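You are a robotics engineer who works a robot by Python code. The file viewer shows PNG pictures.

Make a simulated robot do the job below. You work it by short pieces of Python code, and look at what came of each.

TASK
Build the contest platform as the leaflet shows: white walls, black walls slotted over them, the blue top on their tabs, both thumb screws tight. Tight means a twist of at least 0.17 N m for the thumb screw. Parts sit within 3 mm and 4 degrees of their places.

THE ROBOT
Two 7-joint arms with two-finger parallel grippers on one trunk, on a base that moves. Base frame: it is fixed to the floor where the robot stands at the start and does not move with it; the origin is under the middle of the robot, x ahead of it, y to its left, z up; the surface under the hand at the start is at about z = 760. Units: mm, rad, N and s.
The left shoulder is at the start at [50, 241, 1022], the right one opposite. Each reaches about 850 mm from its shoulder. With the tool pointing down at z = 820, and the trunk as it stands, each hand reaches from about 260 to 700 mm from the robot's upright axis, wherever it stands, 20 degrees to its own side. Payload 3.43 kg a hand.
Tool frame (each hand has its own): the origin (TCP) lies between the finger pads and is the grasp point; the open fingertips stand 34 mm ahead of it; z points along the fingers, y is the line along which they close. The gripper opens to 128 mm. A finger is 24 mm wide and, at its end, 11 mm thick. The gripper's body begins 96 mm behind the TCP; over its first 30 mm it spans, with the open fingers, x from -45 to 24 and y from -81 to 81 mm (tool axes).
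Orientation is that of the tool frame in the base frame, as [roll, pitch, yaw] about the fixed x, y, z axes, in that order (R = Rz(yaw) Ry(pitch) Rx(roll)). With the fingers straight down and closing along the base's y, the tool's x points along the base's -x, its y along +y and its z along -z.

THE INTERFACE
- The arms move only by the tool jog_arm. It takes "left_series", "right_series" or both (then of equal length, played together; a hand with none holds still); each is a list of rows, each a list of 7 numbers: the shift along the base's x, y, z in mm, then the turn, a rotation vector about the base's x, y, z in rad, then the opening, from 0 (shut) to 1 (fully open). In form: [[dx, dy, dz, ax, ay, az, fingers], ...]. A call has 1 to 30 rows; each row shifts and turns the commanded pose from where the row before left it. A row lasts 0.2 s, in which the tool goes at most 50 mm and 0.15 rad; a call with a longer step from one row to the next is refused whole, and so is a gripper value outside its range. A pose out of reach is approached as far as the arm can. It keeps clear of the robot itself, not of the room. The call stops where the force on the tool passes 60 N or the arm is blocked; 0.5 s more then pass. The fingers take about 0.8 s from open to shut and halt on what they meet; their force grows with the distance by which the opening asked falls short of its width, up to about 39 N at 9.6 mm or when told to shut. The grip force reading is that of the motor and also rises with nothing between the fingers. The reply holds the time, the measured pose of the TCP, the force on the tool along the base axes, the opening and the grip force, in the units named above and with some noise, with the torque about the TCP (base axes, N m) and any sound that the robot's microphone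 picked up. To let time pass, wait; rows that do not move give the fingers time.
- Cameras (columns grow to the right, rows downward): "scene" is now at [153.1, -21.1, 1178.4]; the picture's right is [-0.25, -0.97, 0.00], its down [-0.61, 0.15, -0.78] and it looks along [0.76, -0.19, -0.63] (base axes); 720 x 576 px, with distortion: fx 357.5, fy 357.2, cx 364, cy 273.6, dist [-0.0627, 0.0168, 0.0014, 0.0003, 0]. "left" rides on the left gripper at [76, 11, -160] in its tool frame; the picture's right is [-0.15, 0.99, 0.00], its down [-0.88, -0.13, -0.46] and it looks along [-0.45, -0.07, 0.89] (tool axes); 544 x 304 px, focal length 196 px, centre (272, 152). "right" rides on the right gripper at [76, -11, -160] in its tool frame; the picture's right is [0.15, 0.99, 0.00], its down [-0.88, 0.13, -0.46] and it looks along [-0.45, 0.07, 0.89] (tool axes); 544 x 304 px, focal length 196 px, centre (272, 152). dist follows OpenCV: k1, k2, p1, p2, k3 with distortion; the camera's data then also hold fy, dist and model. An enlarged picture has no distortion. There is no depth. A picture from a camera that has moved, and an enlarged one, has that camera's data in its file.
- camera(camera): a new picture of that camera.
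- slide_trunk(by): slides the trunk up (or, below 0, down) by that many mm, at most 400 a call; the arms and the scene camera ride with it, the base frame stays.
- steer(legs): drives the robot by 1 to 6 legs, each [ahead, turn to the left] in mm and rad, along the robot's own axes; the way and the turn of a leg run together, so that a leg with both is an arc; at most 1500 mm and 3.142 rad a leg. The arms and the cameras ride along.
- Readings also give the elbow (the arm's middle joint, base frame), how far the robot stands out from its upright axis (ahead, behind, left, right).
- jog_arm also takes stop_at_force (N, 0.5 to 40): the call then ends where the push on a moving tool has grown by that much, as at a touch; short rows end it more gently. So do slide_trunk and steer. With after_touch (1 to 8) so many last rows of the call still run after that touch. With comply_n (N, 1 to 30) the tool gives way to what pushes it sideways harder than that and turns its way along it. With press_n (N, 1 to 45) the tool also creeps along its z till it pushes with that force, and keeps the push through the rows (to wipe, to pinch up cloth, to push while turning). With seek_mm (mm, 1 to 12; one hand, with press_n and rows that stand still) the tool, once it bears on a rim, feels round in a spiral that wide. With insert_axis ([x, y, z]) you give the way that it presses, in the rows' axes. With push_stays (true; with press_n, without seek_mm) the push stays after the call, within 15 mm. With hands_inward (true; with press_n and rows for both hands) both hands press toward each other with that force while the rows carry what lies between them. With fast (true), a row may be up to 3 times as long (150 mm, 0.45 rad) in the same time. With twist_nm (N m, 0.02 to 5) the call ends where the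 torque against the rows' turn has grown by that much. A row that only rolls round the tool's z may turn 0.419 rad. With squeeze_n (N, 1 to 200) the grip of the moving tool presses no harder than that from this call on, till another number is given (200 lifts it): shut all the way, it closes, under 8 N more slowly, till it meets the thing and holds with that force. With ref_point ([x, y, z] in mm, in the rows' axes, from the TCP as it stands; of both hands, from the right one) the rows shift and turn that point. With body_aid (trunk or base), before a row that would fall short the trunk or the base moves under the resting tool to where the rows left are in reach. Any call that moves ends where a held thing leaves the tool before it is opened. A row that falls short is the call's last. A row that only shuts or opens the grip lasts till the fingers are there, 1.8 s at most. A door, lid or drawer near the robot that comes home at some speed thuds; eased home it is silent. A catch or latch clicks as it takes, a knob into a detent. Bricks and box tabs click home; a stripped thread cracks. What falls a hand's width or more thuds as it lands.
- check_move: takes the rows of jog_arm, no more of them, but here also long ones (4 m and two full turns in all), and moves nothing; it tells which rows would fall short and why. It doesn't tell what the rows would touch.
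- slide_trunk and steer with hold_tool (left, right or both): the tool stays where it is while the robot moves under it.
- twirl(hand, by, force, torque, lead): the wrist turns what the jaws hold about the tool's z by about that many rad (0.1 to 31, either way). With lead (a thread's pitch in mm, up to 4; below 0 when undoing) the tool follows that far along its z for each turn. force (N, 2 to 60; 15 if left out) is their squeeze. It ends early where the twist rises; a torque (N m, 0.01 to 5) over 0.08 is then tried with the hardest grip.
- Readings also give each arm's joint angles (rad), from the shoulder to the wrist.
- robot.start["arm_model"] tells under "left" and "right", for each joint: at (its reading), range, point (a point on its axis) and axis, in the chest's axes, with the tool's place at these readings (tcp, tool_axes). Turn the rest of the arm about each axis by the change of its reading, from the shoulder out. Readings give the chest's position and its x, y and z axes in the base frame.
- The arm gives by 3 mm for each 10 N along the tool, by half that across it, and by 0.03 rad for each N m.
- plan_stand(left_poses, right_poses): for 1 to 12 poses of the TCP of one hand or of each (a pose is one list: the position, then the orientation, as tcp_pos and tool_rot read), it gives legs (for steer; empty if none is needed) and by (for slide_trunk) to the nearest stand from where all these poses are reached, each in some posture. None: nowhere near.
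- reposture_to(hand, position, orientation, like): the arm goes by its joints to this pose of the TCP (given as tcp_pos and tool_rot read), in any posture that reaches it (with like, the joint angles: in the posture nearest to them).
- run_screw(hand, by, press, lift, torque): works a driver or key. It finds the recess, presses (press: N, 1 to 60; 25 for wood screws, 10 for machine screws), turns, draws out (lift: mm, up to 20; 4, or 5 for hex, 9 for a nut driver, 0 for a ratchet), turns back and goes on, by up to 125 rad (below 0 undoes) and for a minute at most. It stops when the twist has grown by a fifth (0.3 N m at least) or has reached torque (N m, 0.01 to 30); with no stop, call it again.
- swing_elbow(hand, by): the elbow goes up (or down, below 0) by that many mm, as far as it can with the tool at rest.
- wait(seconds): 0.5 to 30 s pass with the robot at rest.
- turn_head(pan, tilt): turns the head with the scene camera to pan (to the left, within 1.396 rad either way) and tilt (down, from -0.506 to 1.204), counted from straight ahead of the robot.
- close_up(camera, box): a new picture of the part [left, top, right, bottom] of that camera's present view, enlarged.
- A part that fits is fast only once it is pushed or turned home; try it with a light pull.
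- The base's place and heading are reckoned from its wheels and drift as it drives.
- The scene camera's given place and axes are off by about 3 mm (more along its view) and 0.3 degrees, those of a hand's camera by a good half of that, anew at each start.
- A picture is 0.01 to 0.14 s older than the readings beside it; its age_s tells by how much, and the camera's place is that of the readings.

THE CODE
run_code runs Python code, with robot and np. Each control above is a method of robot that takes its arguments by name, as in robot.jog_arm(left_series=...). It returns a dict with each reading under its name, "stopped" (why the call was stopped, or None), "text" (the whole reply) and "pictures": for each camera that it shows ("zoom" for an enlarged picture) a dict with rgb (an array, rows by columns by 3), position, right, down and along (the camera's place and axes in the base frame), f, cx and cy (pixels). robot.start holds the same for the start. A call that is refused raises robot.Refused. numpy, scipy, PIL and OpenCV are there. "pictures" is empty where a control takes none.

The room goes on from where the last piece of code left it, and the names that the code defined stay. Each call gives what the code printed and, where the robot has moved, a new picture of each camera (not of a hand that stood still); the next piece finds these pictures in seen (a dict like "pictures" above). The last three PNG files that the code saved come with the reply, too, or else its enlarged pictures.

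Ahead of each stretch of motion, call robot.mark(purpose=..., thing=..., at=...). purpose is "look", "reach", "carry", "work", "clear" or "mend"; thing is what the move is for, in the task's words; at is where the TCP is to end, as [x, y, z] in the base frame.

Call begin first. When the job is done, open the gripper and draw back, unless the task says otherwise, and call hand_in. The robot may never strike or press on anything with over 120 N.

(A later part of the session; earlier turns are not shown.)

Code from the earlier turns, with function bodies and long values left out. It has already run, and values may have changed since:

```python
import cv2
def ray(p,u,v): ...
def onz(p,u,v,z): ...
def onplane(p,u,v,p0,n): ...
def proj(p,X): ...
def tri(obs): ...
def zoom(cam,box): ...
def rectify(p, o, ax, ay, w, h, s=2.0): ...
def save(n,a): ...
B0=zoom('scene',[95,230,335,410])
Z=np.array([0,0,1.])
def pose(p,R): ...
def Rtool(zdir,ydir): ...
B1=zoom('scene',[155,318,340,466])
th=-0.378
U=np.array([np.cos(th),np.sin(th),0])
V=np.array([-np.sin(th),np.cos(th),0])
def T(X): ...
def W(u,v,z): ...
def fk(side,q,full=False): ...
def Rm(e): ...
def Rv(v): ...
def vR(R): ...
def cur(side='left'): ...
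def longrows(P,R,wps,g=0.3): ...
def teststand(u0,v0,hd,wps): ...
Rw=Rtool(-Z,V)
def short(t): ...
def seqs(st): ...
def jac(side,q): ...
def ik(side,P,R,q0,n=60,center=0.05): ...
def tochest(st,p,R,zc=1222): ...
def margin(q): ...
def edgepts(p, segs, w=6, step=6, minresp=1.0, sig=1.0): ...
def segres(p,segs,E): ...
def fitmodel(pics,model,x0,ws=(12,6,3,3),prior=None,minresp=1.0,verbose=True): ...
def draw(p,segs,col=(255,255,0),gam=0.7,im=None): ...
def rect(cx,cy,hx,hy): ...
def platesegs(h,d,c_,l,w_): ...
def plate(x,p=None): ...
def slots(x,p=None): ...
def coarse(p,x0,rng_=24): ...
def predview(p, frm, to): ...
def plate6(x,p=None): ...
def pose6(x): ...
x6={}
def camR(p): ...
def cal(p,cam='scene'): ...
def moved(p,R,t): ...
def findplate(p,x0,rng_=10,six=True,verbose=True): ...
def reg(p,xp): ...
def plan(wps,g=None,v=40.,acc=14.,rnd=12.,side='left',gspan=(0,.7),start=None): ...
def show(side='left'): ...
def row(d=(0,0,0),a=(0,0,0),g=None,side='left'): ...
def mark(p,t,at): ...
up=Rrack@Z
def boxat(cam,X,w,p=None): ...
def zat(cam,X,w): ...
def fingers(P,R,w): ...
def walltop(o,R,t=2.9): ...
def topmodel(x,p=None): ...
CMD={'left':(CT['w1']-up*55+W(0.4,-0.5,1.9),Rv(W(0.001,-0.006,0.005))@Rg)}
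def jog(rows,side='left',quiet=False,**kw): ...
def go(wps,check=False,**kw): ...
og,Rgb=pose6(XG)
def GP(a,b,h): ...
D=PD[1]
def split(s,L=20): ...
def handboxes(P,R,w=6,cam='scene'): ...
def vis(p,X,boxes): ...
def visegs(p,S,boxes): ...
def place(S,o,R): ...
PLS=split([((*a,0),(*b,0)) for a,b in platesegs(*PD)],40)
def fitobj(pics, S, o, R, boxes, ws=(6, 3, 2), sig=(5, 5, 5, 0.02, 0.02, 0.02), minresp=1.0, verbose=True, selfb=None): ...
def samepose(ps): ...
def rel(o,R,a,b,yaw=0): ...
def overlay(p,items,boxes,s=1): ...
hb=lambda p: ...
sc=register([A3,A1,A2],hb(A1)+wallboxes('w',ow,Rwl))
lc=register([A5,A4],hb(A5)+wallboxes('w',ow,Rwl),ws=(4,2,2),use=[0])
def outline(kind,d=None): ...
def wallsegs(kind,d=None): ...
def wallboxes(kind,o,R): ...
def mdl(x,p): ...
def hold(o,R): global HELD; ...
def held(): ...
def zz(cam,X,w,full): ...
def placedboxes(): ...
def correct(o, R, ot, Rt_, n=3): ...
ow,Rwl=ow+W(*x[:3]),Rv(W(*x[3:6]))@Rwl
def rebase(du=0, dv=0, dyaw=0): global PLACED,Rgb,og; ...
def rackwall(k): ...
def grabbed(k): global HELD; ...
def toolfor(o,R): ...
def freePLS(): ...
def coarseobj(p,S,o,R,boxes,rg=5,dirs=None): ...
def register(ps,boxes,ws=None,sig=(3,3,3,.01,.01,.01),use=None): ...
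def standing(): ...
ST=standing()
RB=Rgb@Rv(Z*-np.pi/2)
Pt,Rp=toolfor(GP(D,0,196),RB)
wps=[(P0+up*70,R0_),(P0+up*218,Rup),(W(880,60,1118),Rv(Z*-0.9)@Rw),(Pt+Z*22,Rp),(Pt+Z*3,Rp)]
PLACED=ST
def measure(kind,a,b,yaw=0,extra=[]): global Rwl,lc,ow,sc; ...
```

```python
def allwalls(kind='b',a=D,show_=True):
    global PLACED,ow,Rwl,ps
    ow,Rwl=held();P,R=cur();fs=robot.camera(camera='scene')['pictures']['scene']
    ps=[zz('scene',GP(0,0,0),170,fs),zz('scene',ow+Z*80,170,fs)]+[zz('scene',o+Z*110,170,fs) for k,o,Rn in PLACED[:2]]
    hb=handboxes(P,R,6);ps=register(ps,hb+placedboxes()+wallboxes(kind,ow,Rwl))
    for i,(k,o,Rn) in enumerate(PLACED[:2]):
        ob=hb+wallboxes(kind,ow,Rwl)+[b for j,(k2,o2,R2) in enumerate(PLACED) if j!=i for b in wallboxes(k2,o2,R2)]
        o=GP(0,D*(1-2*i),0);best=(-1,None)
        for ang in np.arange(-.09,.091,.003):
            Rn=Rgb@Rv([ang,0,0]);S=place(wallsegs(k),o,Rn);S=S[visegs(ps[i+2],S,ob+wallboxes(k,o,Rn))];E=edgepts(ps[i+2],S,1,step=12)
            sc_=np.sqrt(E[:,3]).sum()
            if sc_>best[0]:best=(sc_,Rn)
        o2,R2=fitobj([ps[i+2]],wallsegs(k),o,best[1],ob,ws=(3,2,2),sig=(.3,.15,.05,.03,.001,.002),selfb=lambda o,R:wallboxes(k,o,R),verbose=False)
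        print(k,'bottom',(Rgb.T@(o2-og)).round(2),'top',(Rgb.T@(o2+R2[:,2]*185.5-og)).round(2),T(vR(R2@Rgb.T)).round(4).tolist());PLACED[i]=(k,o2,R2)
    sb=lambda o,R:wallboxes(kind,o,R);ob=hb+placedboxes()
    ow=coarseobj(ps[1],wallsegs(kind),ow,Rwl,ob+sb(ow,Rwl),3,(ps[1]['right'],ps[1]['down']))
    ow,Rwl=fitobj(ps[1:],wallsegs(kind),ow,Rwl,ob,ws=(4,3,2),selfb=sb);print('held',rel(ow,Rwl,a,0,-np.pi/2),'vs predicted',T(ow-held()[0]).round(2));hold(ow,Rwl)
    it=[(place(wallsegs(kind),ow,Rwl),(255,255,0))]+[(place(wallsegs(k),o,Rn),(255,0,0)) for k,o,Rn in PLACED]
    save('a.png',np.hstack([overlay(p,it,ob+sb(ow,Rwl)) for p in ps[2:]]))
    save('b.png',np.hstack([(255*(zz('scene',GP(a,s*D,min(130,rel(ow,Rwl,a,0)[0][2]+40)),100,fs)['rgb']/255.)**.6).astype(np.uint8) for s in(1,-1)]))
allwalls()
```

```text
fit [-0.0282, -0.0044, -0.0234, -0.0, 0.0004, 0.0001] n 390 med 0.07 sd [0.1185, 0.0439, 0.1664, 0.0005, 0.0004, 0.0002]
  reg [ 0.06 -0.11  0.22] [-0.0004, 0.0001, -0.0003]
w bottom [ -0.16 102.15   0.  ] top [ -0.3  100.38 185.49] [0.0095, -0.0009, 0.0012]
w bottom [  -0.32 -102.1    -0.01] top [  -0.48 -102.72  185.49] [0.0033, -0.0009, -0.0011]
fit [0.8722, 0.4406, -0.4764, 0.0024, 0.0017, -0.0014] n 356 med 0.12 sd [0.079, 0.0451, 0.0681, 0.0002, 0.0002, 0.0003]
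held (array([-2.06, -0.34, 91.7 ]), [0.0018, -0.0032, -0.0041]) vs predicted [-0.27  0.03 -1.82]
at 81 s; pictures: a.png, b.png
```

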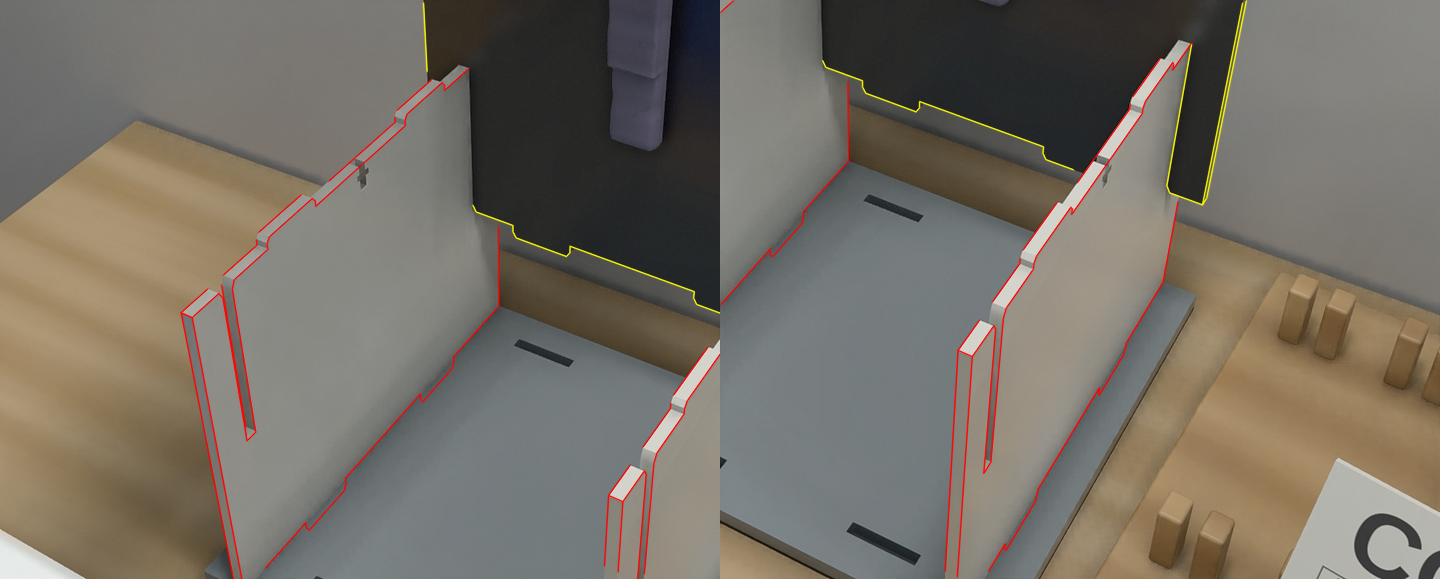

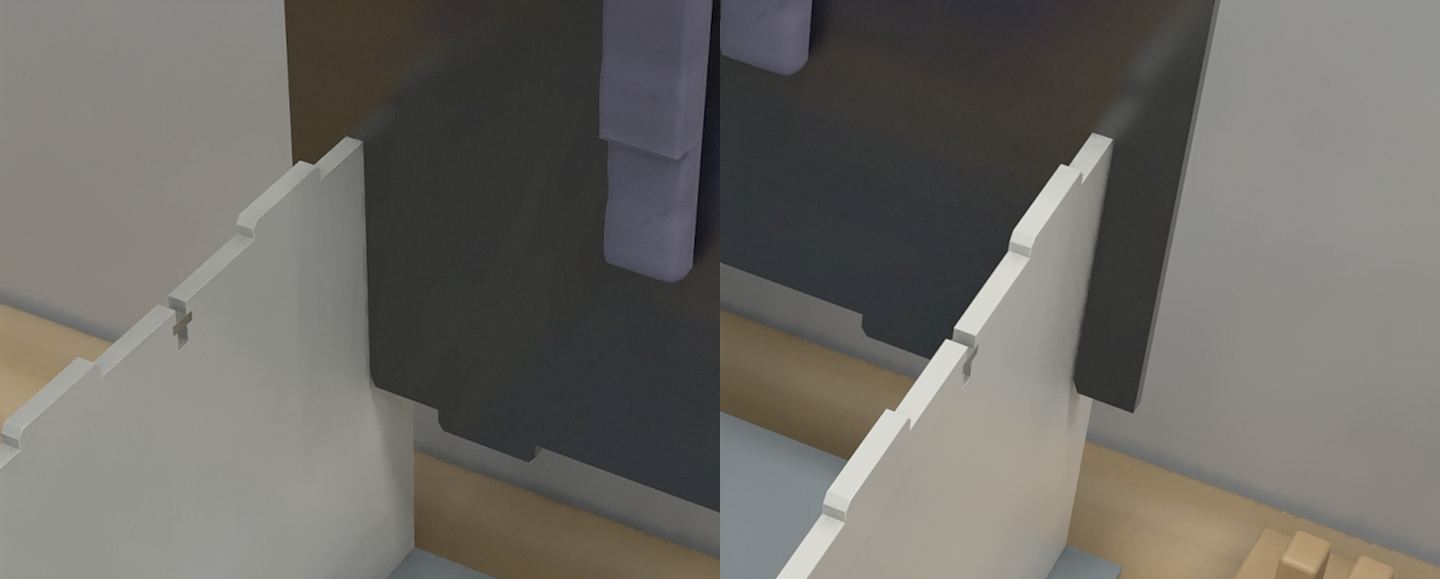

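```python
jog([row(W(1.1,0.1,0),W(-0.001,0.001,0.002))]*2+[row(W(0.1,0,-2))]*3+[row(W(0.1,0,-18))]*4,stop_at_force=7)
print(rel(*held(),D,0,-np.pi/2))
```

```text
t 85.6 T [929.3 160.9 908.6] rot [-0.0011, -0.0005, -1.5926] F [ 1.2  0.  -2.7] M [-0.01 -0.    0.09] w 5.9 39.2 q [1.461, 0.824, -1.677, 0.756, 1.658, -1.388, -1.306] elb [ 643.  225. 1196.] chest [171.3, -178.0, 1224.4] ["left joints allow a turn about the tool's z of: [1.571, -4.189]"]
   meas-cmd [-0.1  0.7  2. ] [0.0001, 0.001, -0.002]
(array([ 0.38,  0.34, 15.69]), [-0.0002, -0.0002, -0.0021])
at 86 s; pictures: scene, left
```

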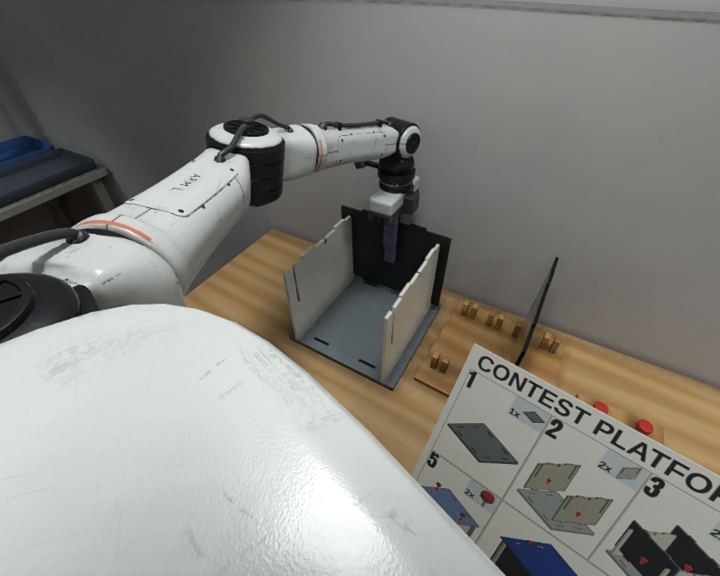

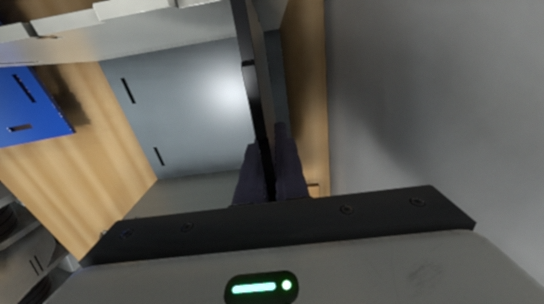

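```python
jog([row(W(0,0,-2.5))]*9,stop_at_force=8)
print(rel(*held(),D,0,-np.pi/2))
allwalls()
```

```text
t 87.8 T [929.6 160.6 892.2] rot [0.0028, 0.0019, -1.5916] F [-2.7  0.3 -0.4] M [ 0.32 -0.19  0.07] w 5.9 38.9 q [1.422, 0.799, -1.665, 0.719, 1.653, -1.363, -1.318] elb [ 643.  223. 1187.] chest [170.1, -178.6, 1224.5] ["left joints allow a turn about the tool's z of: [1.571, -4.363]", "stopped in row 9 (left hand): the force on the tool changed by as much as was asked; the commanded pose now lies on the row's line, as far along as the tool got"]
   meas-cmd [0. 0. 0.] [0.0, 0.0, 0.0]
(array([ 0.85,  0.52, -0.7 ]), [0.0038, -0.0012, -0.0011])
fit [-0.4722, -0.121, 0.5885, 0.0003, 0.0019, 0.0003] n 315 med 0.05 sd [0.3409, 0.0866, 0.4681, 0.0007, 0.0011, 0.0003]
  reg [-0.8  -3.18  1.41] [0.0008, 0.0029, -0.0001]
w bottom [ -1.26 102.27  -0.01] top [ -1.38 103.29 185.49] [-0.0055, -0.0005, 0.0008]
w bottom [  -1.25 -101.91   -0.03] top [ -1.66 -99.44 185.46] [-0.0134, -0.002, -0.0021]
fit [1.3884, -0.3013, -0.7228, 0.0005, -0.0051, 0.0044] n 256 med 0.14 sd [0.1727, 0.0703, 0.1835, 0.0003, 0.0005, 0.0004]
held (array([ 1.29,  2.69, -0.97]), [0.0044, -0.0063, 0.0032]) vs predicted [ 0.46  2.16 -0.27]
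at 88 s; pictures: scene, left, a.png, b.png
```

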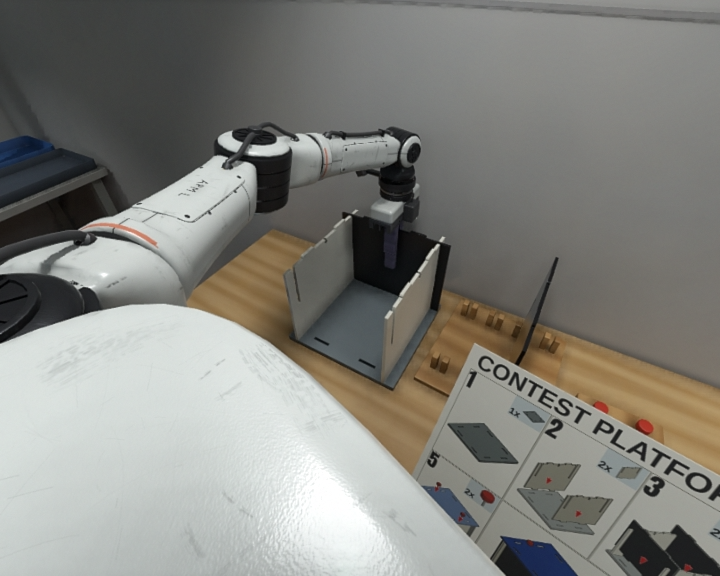

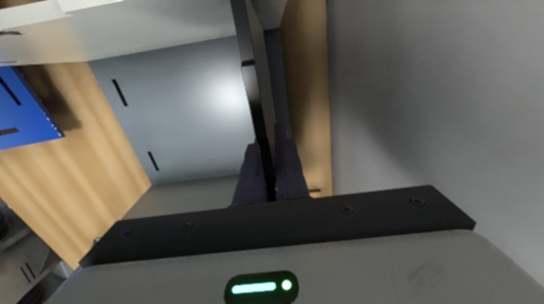

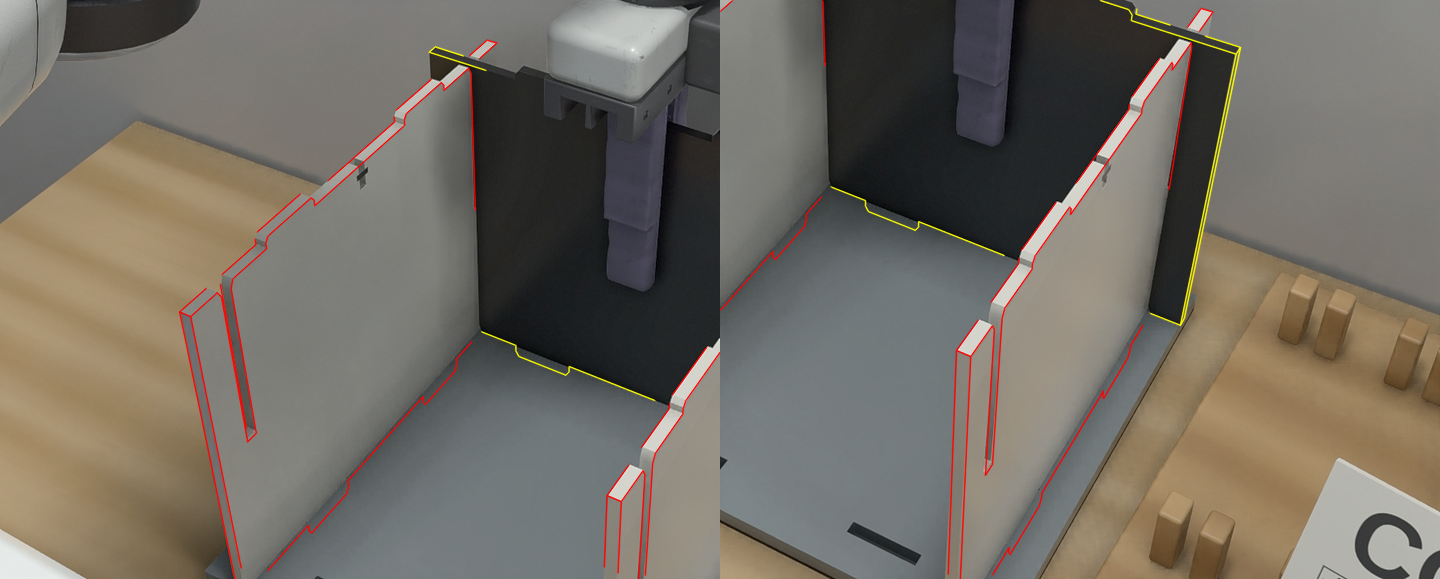

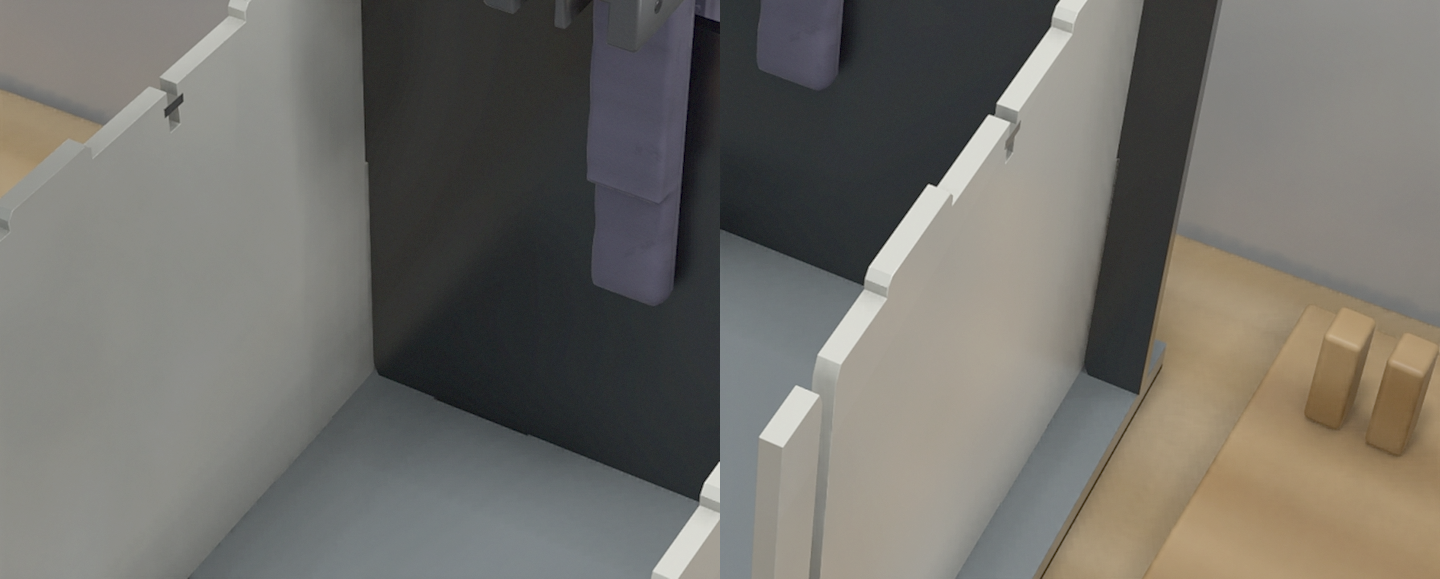

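```python
PLACED=[('w',GP(0,D,0),Rgb),('w',GP(0,-D,0),Rgb),('b',GP(D,0,0),RB)]
def asmsegs():
    S=[freePLS()]
    for k,o,R in PLACED:
        s=wallsegs(k);s=s[s[:,:,2].min(1)>=0];S.append((place(s,o,R)-og)@Rgb)
    return np.vstack(S)
def register(ps,boxes,ws=None,sig=(3,3,3,.01,.01,.01),rg=3):
    ps=samepose(ps);S=asmsegs()
    o=coarseobj(ps[0],S,og,Rgb,boxes,rg)
    o,R=fitobj(ps[:1],S,o,Rgb,boxes,ws=(3,2),sig=sig,verbose=False)
    o,R=fitobj(ps,S,o,R,boxes,ws=(3,2),sig=sig,verbose=True)
    print('  reg',T(o-og).round(2),T(vR(R@Rgb.T)).round(4).tolist())
    Dm=Rgb@R.T;return [moved(p,Dm,og-Dm@o) for p in ps]
top,Rg=rackwall('b2')
P,R=cur()
mark('clear','black wall',P+Z*125)
jog([row(g=0.22)]*3)
mark('reach','black wall',top-up*70)
go([(P+Z*132,R),(top+up*62,Rg),(top+up*25,Rg)],check=True,rnd=6,v=35)
top,Rg=rackwall('b2')
```

```text
fit [-0.1858, -0.4658, -0.0009, 0.0, -0.0, 0.0024] n 112 med 0.09 sd [0.0715, 0.0109, 0.0249, 0.0, 0.0, 0.0001]
b2 [ 858.1  -144.18  965.98] [0.027, -0.0008, -0.0571]
t 89.4 T [929.6 160.6 892.3] rot [0.0028, 0.0019, -1.5916] F [-1.   0.  -0.2] M [ 0.01 -0.02 -0.04] w 27.9 0.1 q [1.422, 0.801, -1.665, 0.724, 1.651, -1.361, -1.314] elb [ 641.  219. 1188.] chest [170.5, -178.7, 1224.5] ["left joints allow a turn about the tool's z of: [1.571, -4.363]"]
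   meas-cmd [0.  0.  0.1] [0.0, 0.0, 0.0]
t 94.2 T [ 858.  -142.8  990.9] rot [0.0255, -0.0028, -0.0606] F [ 0.4  0.3 -0.1] M [-0.01  0.01  0.  ] w 27.9 0.1 q [1.625, 0.351, -1.684, 0.941, 1.651, -1.543, 0.885] elb [ 668.   81. 1240.] chest [169.0, -178.0, 1223.7] ["left joints allow a turn about the tool's z of: [3.84, -2.094]"]
   meas-cmd [-0.1  2.  -0.1] [-0.0015, -0.0019, -0.0035]
fit [-0.0971, -0.017, -0.0014, 0.0, -0.0, -0.0] n 113 med 0.13 sd [0.0715, 0.011, 0.0249, 0.0, 0.0, 0.0001]
b2 [ 858.   -144.2   965.98] [0.027, -0.0008, -0.0571]
at 94 s; pictures: scene, left, 256_zoom.png, 261_zoom.png
```

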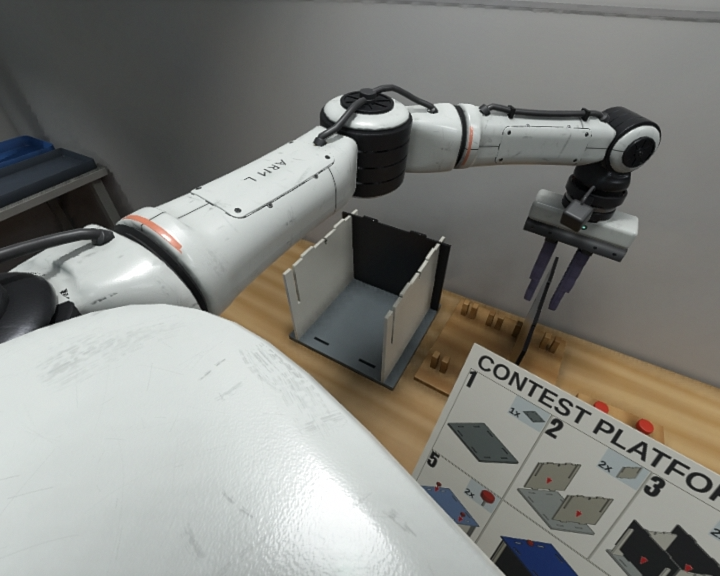

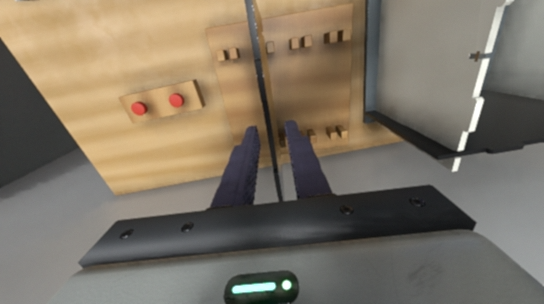

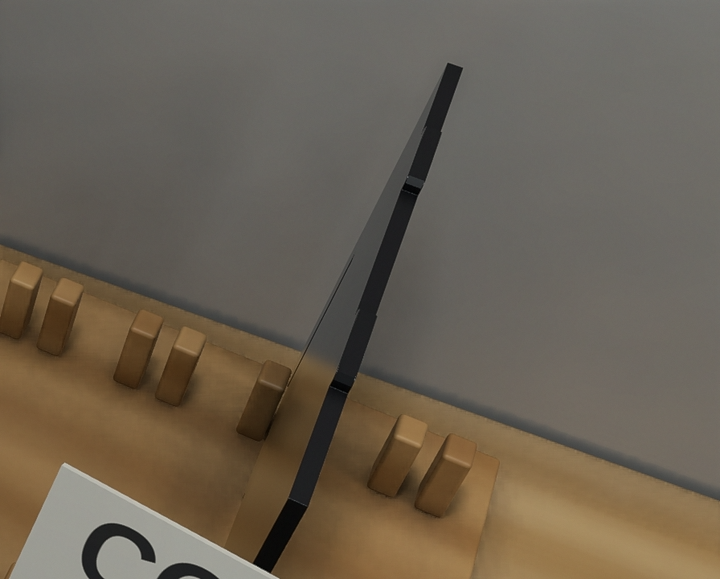

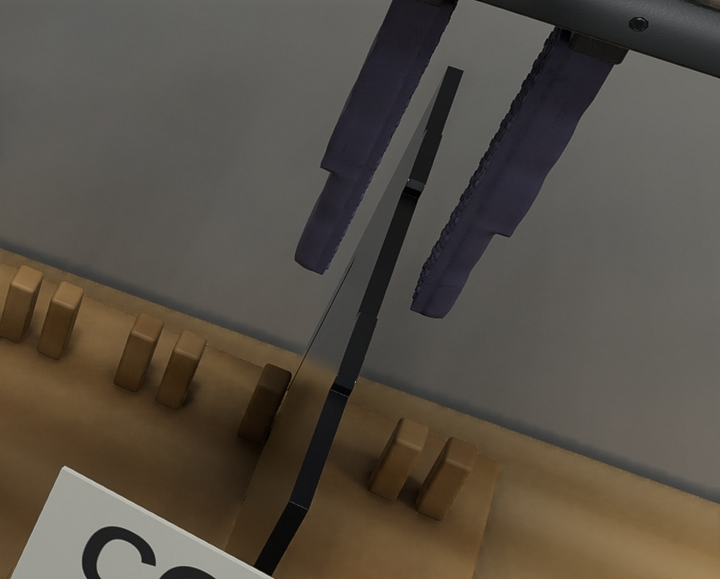

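```python
go([(top-up*70+W(0,-0.5,0),Rg)],v=25)
jog([row(g=0.0)]*2)
grabbed('b2')
P0,R0_=CMD['left']
Pt,Rp=toolfor(GP(-D,0,196),RB)
wps=[(P0+up*70,R0_),(P0+up*220,Rv(Z*-0.1)@Rw),(W(810,40,1118),Rv(Z*-0.9)@Rw),(Pt+Z*26,Rp),(Pt,Rp)]
mark('carry','black wall',Pt-Z*196)
go(wps,v=35,acc=8,rnd=6,check=True)
jog([row()]*2,quiet=True)
def measure2(a):
    global ow,Rwl,ps
    ow,Rwl=held();P,R=cur();fs=robot.camera(camera='scene')['pictures']['scene']
    ps=[zz('scene',GP(0,0,80),240,fs),zz('scene',ow+Z*80,220,fs),zz('scene',ow,150,fs)]
    hb=handboxes(P,R,6);sb=lambda o,R:wallboxes('b',o,R);ob=hb+placedboxes()
    ps=register(ps,ob+sb(ow,Rwl))
    ow=coarseobj(ps[1],wallsegs('b'),ow,Rwl,ob+sb(ow,Rwl),4,(ps[1]['right'],ps[1]['down']))
    ow,Rwl=fitobj(ps[1:],wallsegs('b'),ow,Rwl,ob,ws=(4,3,2),selfb=sb);print('held',rel(ow,Rwl,a,0,-np.pi/2),'vs predicted',T(ow-held()[0]).round(2));hold(ow,Rwl)
    it=[(place(wallsegs('b'),ow,Rwl),(255,255,0)),(place(asmsegs(),og,Rgb),(255,0,0))]
    save('a.png',np.hstack([overlay(p,it,ob+sb(ow,Rwl)) for p in ps[:2]]))
measure2(-D)
```

```text
t 95.7 T [ 858.3 -141.1  896.2] rot [0.0246, -0.0017, -0.0606] F [-0.1 -0.1  0.5] M [-0.   -0.02  0.04] w 27.9 0.0 q [1.457, 0.323, -1.691, 0.878, 1.569, -1.398, 0.86] elb [ 660.   75. 1187.] chest [169.1, -178.0, 1223.7] ["left joints allow a turn about the tool's z of: [3.84, -2.094]"]
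   meas-cmd [0.2 1.7 0.2] [-0.0025, -0.0009, -0.0035]
t 96.7 T [ 858.4 -141.3  896.2] rot [0.0245, -0.0027, -0.0606] F [ 0.5  0.3 -1.2] M [-0.03 -0.01  0.01] w 5.6 38.8 q [1.457, 0.325, -1.691, 0.878, 1.569, -1.398, 0.86] elb [ 660.   75. 1187.] chest [169.1, -178.0, 1223.7] ["left joints allow a turn about the tool's z of: [3.84, -2.094]"]
   meas-cmd [0.3 1.6 0.2] [-0.0025, -0.0019, -0.0035]
t 102.4 T [ 727.5  165.9 1080.1] rot [-0.0107, -0.0018, -1.5896] F [-0.5 -0.3 -2.5] M [0.02 0.02 0.  ] w 5.6 38.6 q [1.794, 1.435, -1.51, 1.89, 1.702, -1.826, -0.754] elb [ 520.  368. 1239.] chest [169.4, -177.9, 1224.0] ["left joints allow a turn about the tool's z of: [2.269, -3.665]"]
   meas-cmd [ 2.3  0.7 -4.1] [-0.0059, 0.005, -0.0037]
fit [-0.0868, 0.0159, 0.0588, 0.0003, 0.0001, 0.0001] n 670 med 0.18 sd [0.0408, 0.024, 0.0459, 0.0001, 0.0003, 0.0001]
  reg [ 0.22 -0.2  -0.18] [0.0004, -0.0019, -0.0025]
fit [-1.5956, -0.8766, 1.172, 0.0003, -0.0017, 0.0076] n 663 med 0.19 sd [0.0487, 0.0338, 0.0568, 0.0001, 0.0002, 0.0002]
held (array([  1.96,   0.18, 195.46]), [-0.0057, 0.0032, 0.0039]) vs predicted [0.26 0.16 3.56]
at 103 s; pictures: scene, left, a.png
```

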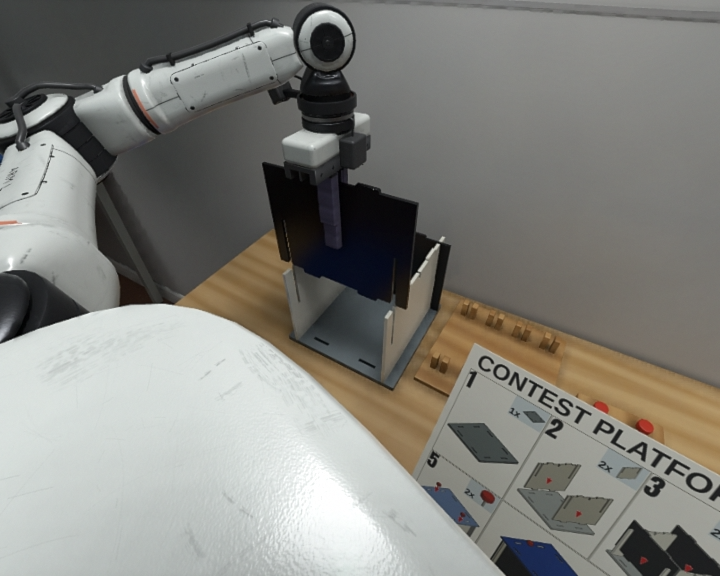

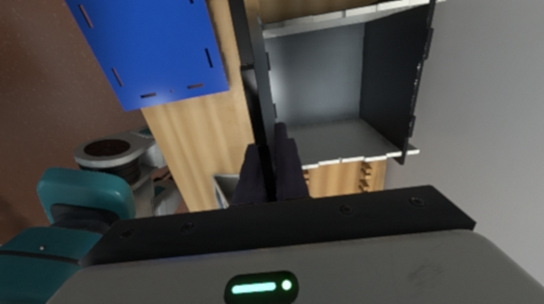

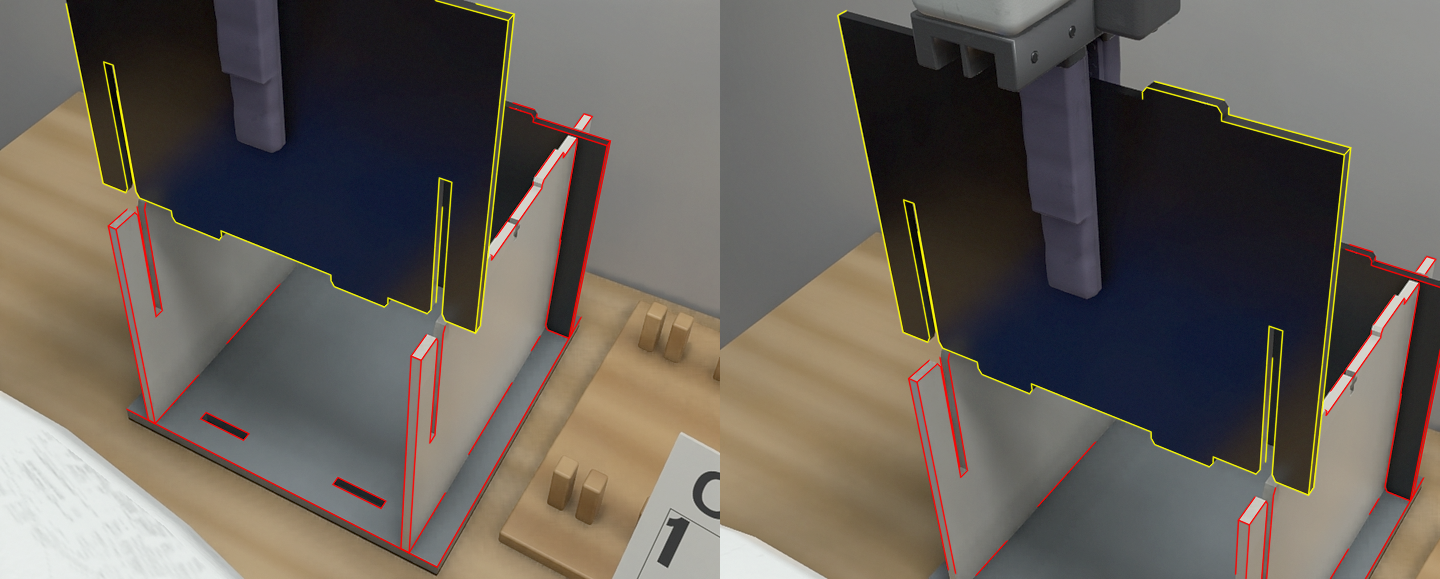

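```python
mark('work','black wall',cur()[0]-Z*195)
jog([row(W(-1.0,-0.2,-3),W(0.0015,-0.001,-0.001))]*2+[row(W(0,0,-4))]*2+[row(W(0,0,-20))]*4,stop_at_force=7)
measure2(-D)
```

```text
t 107.3 T [722.3 164.5 992.1] rot [-0.0052, -0.0011, -1.5886] F [ 0.6 -0.5 -3.3] M [-0.06  0.01  0.  ] w 5.6 38.5 q [1.609, 1.484, -1.6, 1.962, 1.581, -1.576, -0.75] elb [ 503.  374. 1227.] chest [169.3, -178.0, 1224.0] ["left joints allow a turn about the tool's z of: [2.269, -3.665]"]
   meas-cmd [-1.  -0.4  1.9] [-0.005, 0.004, -0.0007]
fit [-0.0566, 0.0608, 0.1684, 0.0007, -0.0, 0.0006] n 1028 med 0.26 sd [0.037, 0.0234, 0.0455, 0.0001, 0.0003, 0.0001]
  reg [ 0.2  -0.2  -0.13] [-0.001, -0.0005, -0.0023]
fit [1.2984, 1.1326, -1.3482, 0.0027, 0.0012, -0.0006] n 383 med 0.11 sd [0.0549, 0.0381, 0.0792, 0.0001, 0.0002, 0.0002]
held (array([ -2.9 ,   0.42, 104.91]), [0.001, 0.0014, 0.0043]) vs predicted [-0.02  1.31 -2.54]
at 107 s; pictures: scene, left, a.png
```

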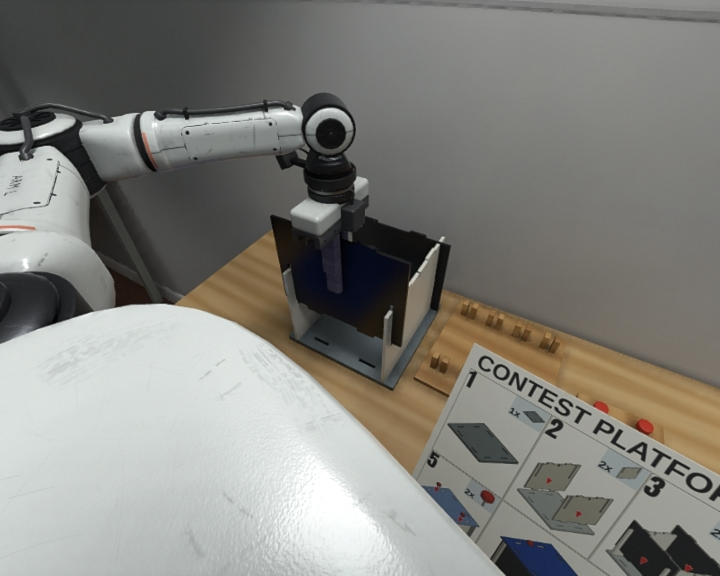

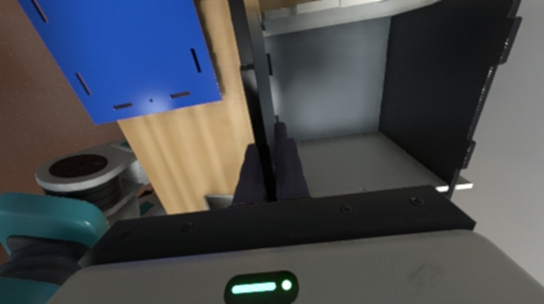

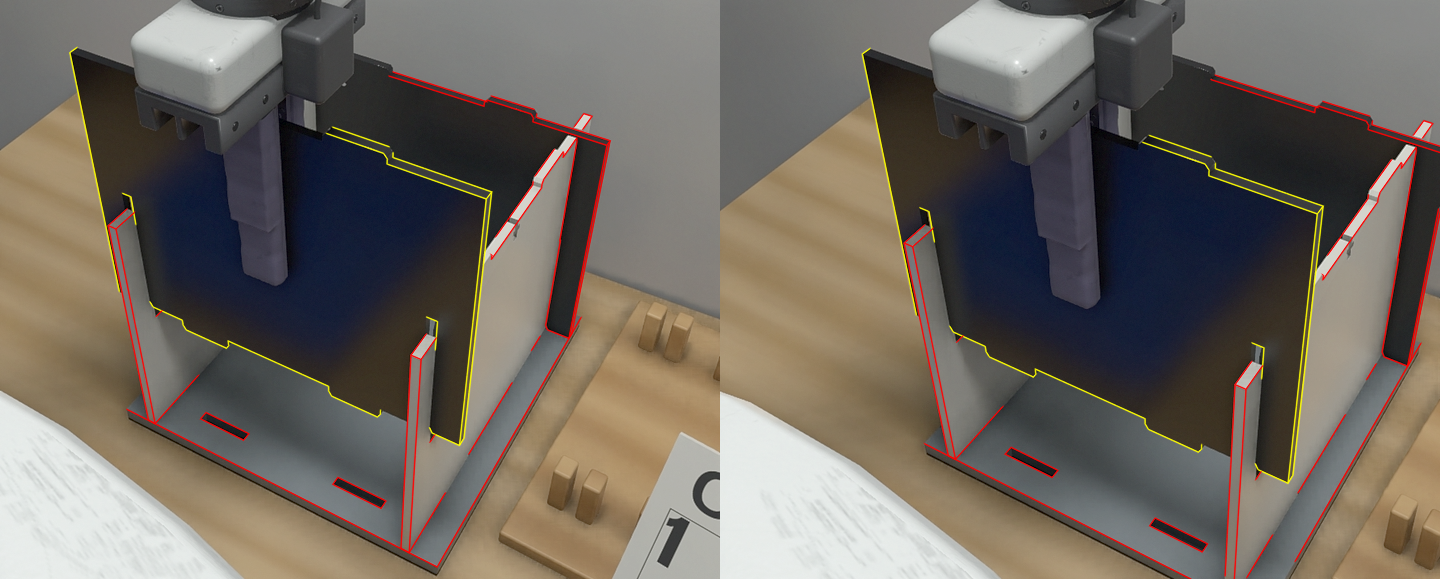

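```python
jog([row(W(1.0,0,-2.5),W(0,0,-0.0012))]*3)
e=rel(*held(),-D,0,-np.pi/2);print(e)
du=float(np.clip(-e[0][0]*0.6,-1.5,1.5))
jog([row(W(du,0,-2))]+[row(W(0,0,-3))]*3+[row(W(0,0,-18))]*4+[row(W(0,0,-2.5))]*9,stop_at_force=8)
print(rel(*held(),-D,0,-np.pi/2))
```

```text
t 108.2 T [726.  166.  983.5] rot [-0.0068, 0.0005, -1.5866] F [-0.1  0.4 -3.2] M [-0.01  0.04  0.07] w 5.6 38.9 q [1.593, 1.471, -1.609, 1.944, 1.573, -1.557, -0.754] elb [ 511.  373. 1226.] chest [169.2, -177.9, 1224.0] ["left joints allow a turn about the tool's z of: [2.094, -3.665]"]
   meas-cmd [-0.3  1.2  0.8] [-0.0049, 0.006, 0.0049]
(array([ 0.53,  2.04, 96.32]), [0.001, 0.0034, 0.0063])
t 114.1 T [726.  164.  886.8] rot [-0.006, -0.0003, -1.5936] F [-1.7  1.1  1.5] M [-0.39  0.02 -0.07] w 5.6 39.1 q [1.478, 1.422, -1.801, 1.888, 1.457, -1.271, -0.749] elb [ 522.  366. 1212.] chest [169.8, -179.0, 1224.9] ["left joints allow a turn about the tool's z of: [2.094, -3.665]", "stopped in row 17 (left hand): the force on the tool changed by as much as was asked; the commanded pose now lies on the row's line, as far along as the tool got"]
   meas-cmd [0. 0. 0.] [0.0, 0.0, 0.0]
(array([ 0.81,  0.01, -0.38]), [0.001, 0.0024, -0.0007])
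at 114 s; pictures: scene, left
```

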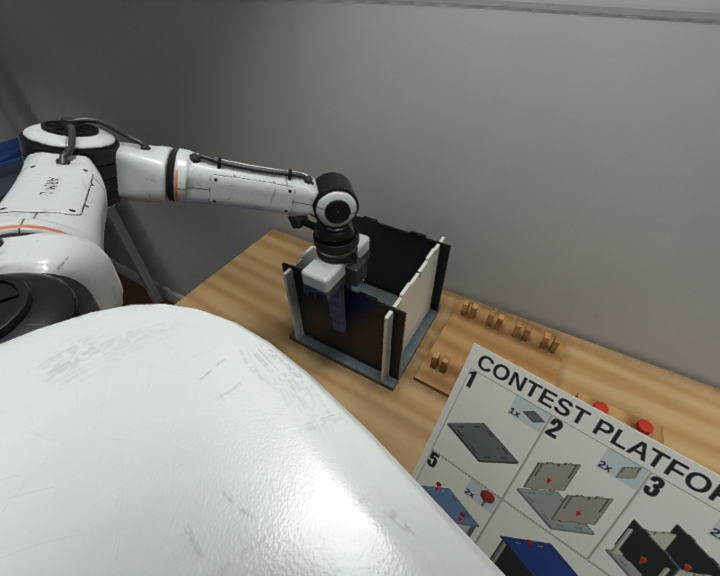

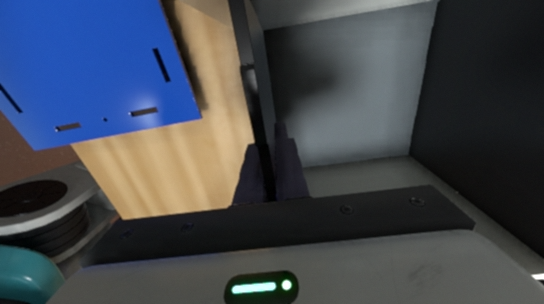

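```python
measure2(-D)
PLACED.append(('b',GP(-D,0,0),RB))
fl=robot.camera(camera='left')['pictures']['left'];LB=zz('left',W(510,300,795),280,fl)
# blue top in the present reckoning, from the first views
Bv=[reg(B0,x6['0']),reg(B1,x6['1'])]
def bl(x,p=None):
    R=Rv([0,0,th+x[3]]);o=W(*x[:3]);return [(o+R@[*a,0],o+R@[*b,0]) for a,b in platesegs(125,*x[4:])]
for p in Bv: XB=fitmodel([p],bl,[505,300,795,0.021,102,55,18.6,3.5],ws=(6,4,3,2))
BD=np.r_[125,XB[4:]]
fitmodel([LB],lambda x,p:bl(np.r_[x,XB[4:]]),XB[:4],ws=(5,3,2))
def teststand2(frm,to,wps):
    Rb=Rv([0,0,frm[2]-to[2]]);o=W(to[0],to[1],0);o0=W(frm[0],frm[1],0)
    return robot.check_move(left_series=longrows(*cur(),[(Rb@(p-o)+o0,Rb@R) for p,R in wps]))['text']
frm=(224,-103,-0.36)
P,R=cur()
for back in (250,330,400):
    to=(224-back*np.cos(.36),-103+back*np.sin(.36),-0.36);d=W(to[0]-frm[0],to[1]-frm[1],0)
    for s in(1,-1):
        Rt=Rtool(U,s*Z);Rm_=Rtool(U-Z,Z+U) if s>0 else Rtool(U-Z,V)
        print(back,s,short(teststand2(frm,to,[(P+d+Z*135,R),(W(350,300,900),Rm_),(W(320,300,792),Rt),(W(385,300,792),Rt),(W(400,300,850),Rt),(W(480,260,1000),Rt),(W(705,164,1000),Rt),(W(705,164,961),Rt),(W(630,164,961),Rt)])))
```

```text
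fit [-0.0036, 0.1757, 0.1169, 0.0002, 0.0002, 0.0006] n 605 med 0.2 sd [0.0708, 0.0305, 0.1133, 0.0001, 0.0003, 0.0001]
  reg [-0.42 -0.39  1.12] [-0.0004, -0.0008, -0.0013]
fit [0.6873, 0.1055, -0.5145, -0.0004, -0.0005, -0.0012] n 311 med 0.12 sd [0.0735, 0.0486, 0.1234, 0.0002, 0.0002, 0.0002]
held (array([ 1.06,  0.34, -1.2 ]), [0.0006, 0.0019, -0.0019]) vs predicted [ 0.26  0.32 -0.81]
fit [503.2757, 300.3978, 797.3371, 0.0206, 101.9519, 55.0255, 18.5734, 3.5358] n 436 med 0.1 sd [0.0271, 0.0253, 0.0331, 0.0001, 0.0165, 0.044, 0.0438, 0.0145]
fit [502.7855, 300.1648, 798.3998, 0.0203, 101.9452, 54.986, 18.5859, 3.5423] n 496 med 0.19 sd [0.0272, 0.0273, 0.0513, 0.0001, 0.0156, 0.0446, 0.0444, 0.0135]
fit [494.4097, 299.3854, 793.6627, 0.0216] n 89 med 0.18 sd [0.7294, 0.1294, 0.539, 0.0004]
250 1  row 2, 3, 4, 5, 6, 7 (row 2: joint 4 at its end (1 is at the shoulder); short by 94.0 mm and 0.384 rad
250 -1  row 2, 3, 4, 5, 6, 7, 8, 9 (row 2: joint 4 at its end (1 is at the shoulder); short by 74.0 mm and 0.6
330 1  row 2, 3 (row 2: joint 4 at its end (1 is at the shoulder); short by 33.0 mm and 0.192 rad; another po
330 -1  row 2, 3, 4, 5, 6, 7, 8, 9 (row 2: joint 4 at its end (1 is at the shoulder); short by 15.0 mm and 0.1
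400 1 ok
400 -1  row 6 (row 6: the arm would meet the robot's body; short by 99.0 mm and 0.0 rad; another posture of th
at 114 s; pictures: scene, a.png
```

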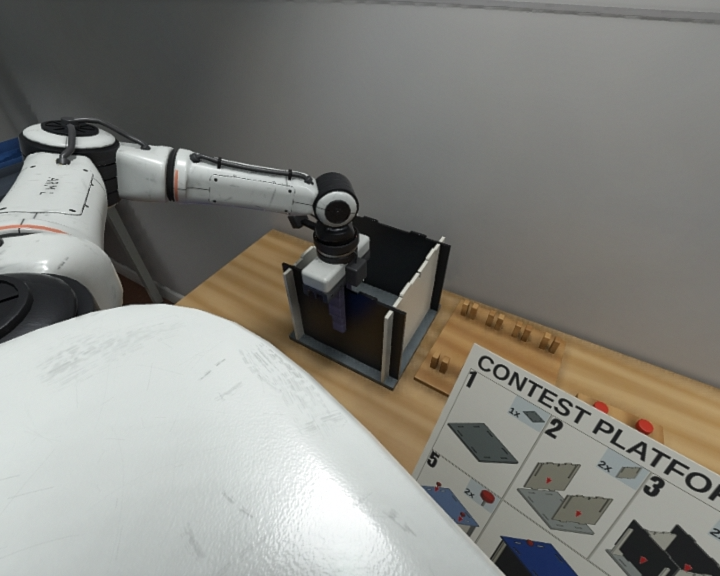

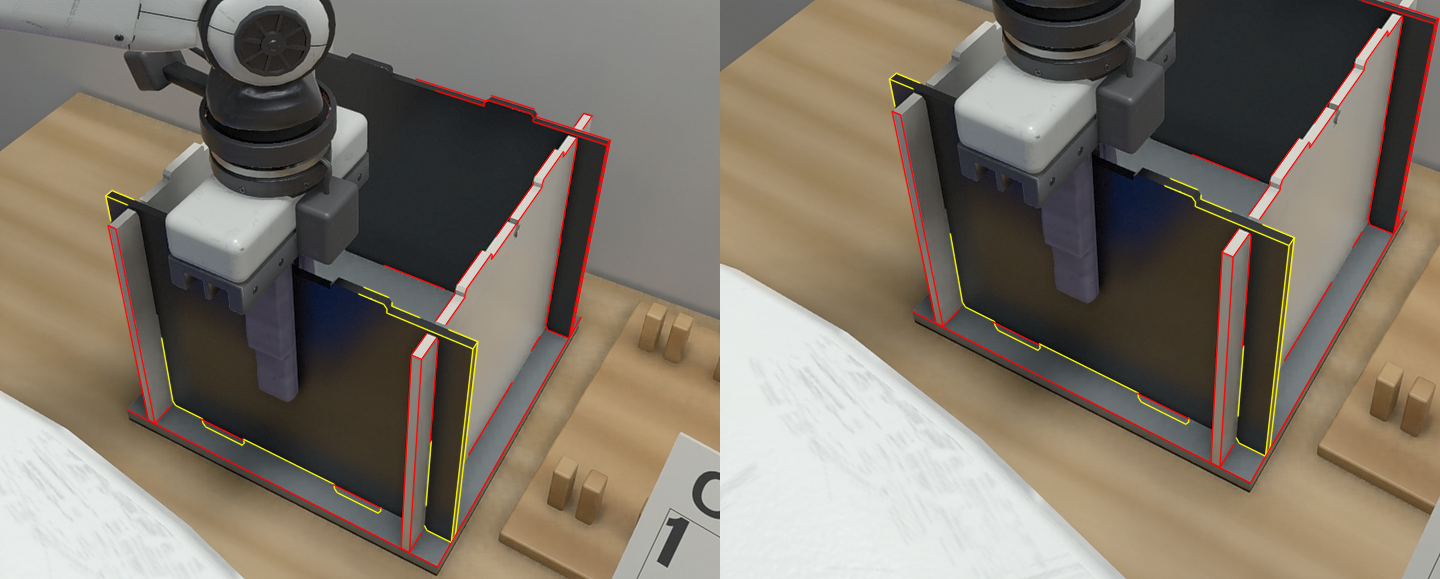

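```python
Rt=Rtool(U,Z);Rm_=Rtool(U-Z,Z+U)
for back in (300,340,370,400):
    to=(224-back*np.cos(.36),-103+back*np.sin(.36),-0.36);d=W(to[0]-frm[0],to[1]-frm[1],0)
    print(back,short(teststand2(frm,to,[(P+d+Z*135,R),(W(450,300,880),Rm_),(W(330,300,830),Rt),(W(315,300,792),Rt),(W(400,300,792),Rt),(W(410,300,850),Rt),(W(500,240,1000),Rt),(W(730,164,1000),Rt),(W(730,164,961),Rt),(W(630,164,961),Rt),(W(640,164,1080),Rw)])))
mark('clear','black wall',P+Z*135)
jog([row(g=0.22)]*3)
go([(P+Z*135,R)],v=30)
fl=robot.camera(camera='left')['pictures']['left']
LB2=zz('left',W(510,300,795),280,fl);H1=zz('left',W(380,90,760),200,fl)
save('a.png',np.vstack([draw(LB2,bl(XB)),draw(LB,bl(XB))]));save('b.png',cv2.resize((255*(H1['rgb']/255.)**.6).astype(np.uint8),None,fx=2,fy=2))
```

```text
300 ok
340 ok
370  row 11 (row 11: the arm is stretched; short by 12.0 mm and 0.209 rad; no clear posture reaches the las
400  row 11 (row 11: the arm is stretched; short by 23.0 mm and 0.401 rad; no clear posture reaches the las
t 115.7 T [726.1 164.2 886.9] rot [-0.006, -0.0003, -1.5936] F [ 0.2 -0.8 -0.6] M [ 0.04 -0.02  0.01] w 27.8 0.1 q [1.477, 1.424, -1.799, 1.89, 1.457, -1.271, -0.749] elb [ 522.  366. 1212.] chest [170.2, -179.1, 1224.9] ["left joints allow a turn about the tool's z of: [2.269, -3.665]"]
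   meas-cmd [0.1 0.1 0.1] [0.0, 0.0, 0.0]
t 117.3 T [ 728.5  165.8 1023.2] rot [-0.006, -0.0003, -1.5936] F [-0.6  0.1  0.1] M [ 0.03 -0.02 -0.04] w 27.8 0.0 q [1.667, 1.463, -1.56, 1.934, 1.621, -1.665, -0.759] elb [ 512.  373. 1229.] chest [170.2, -179.1, 1224.9] ["left joints allow a turn about the tool's z of: [2.094, -3.665]"]
   meas-cmd [2.5 1.8 1.4] [0.0, 0.0, 0.0]
at 117 s; pictures: scene, left, a.png, b.png
```

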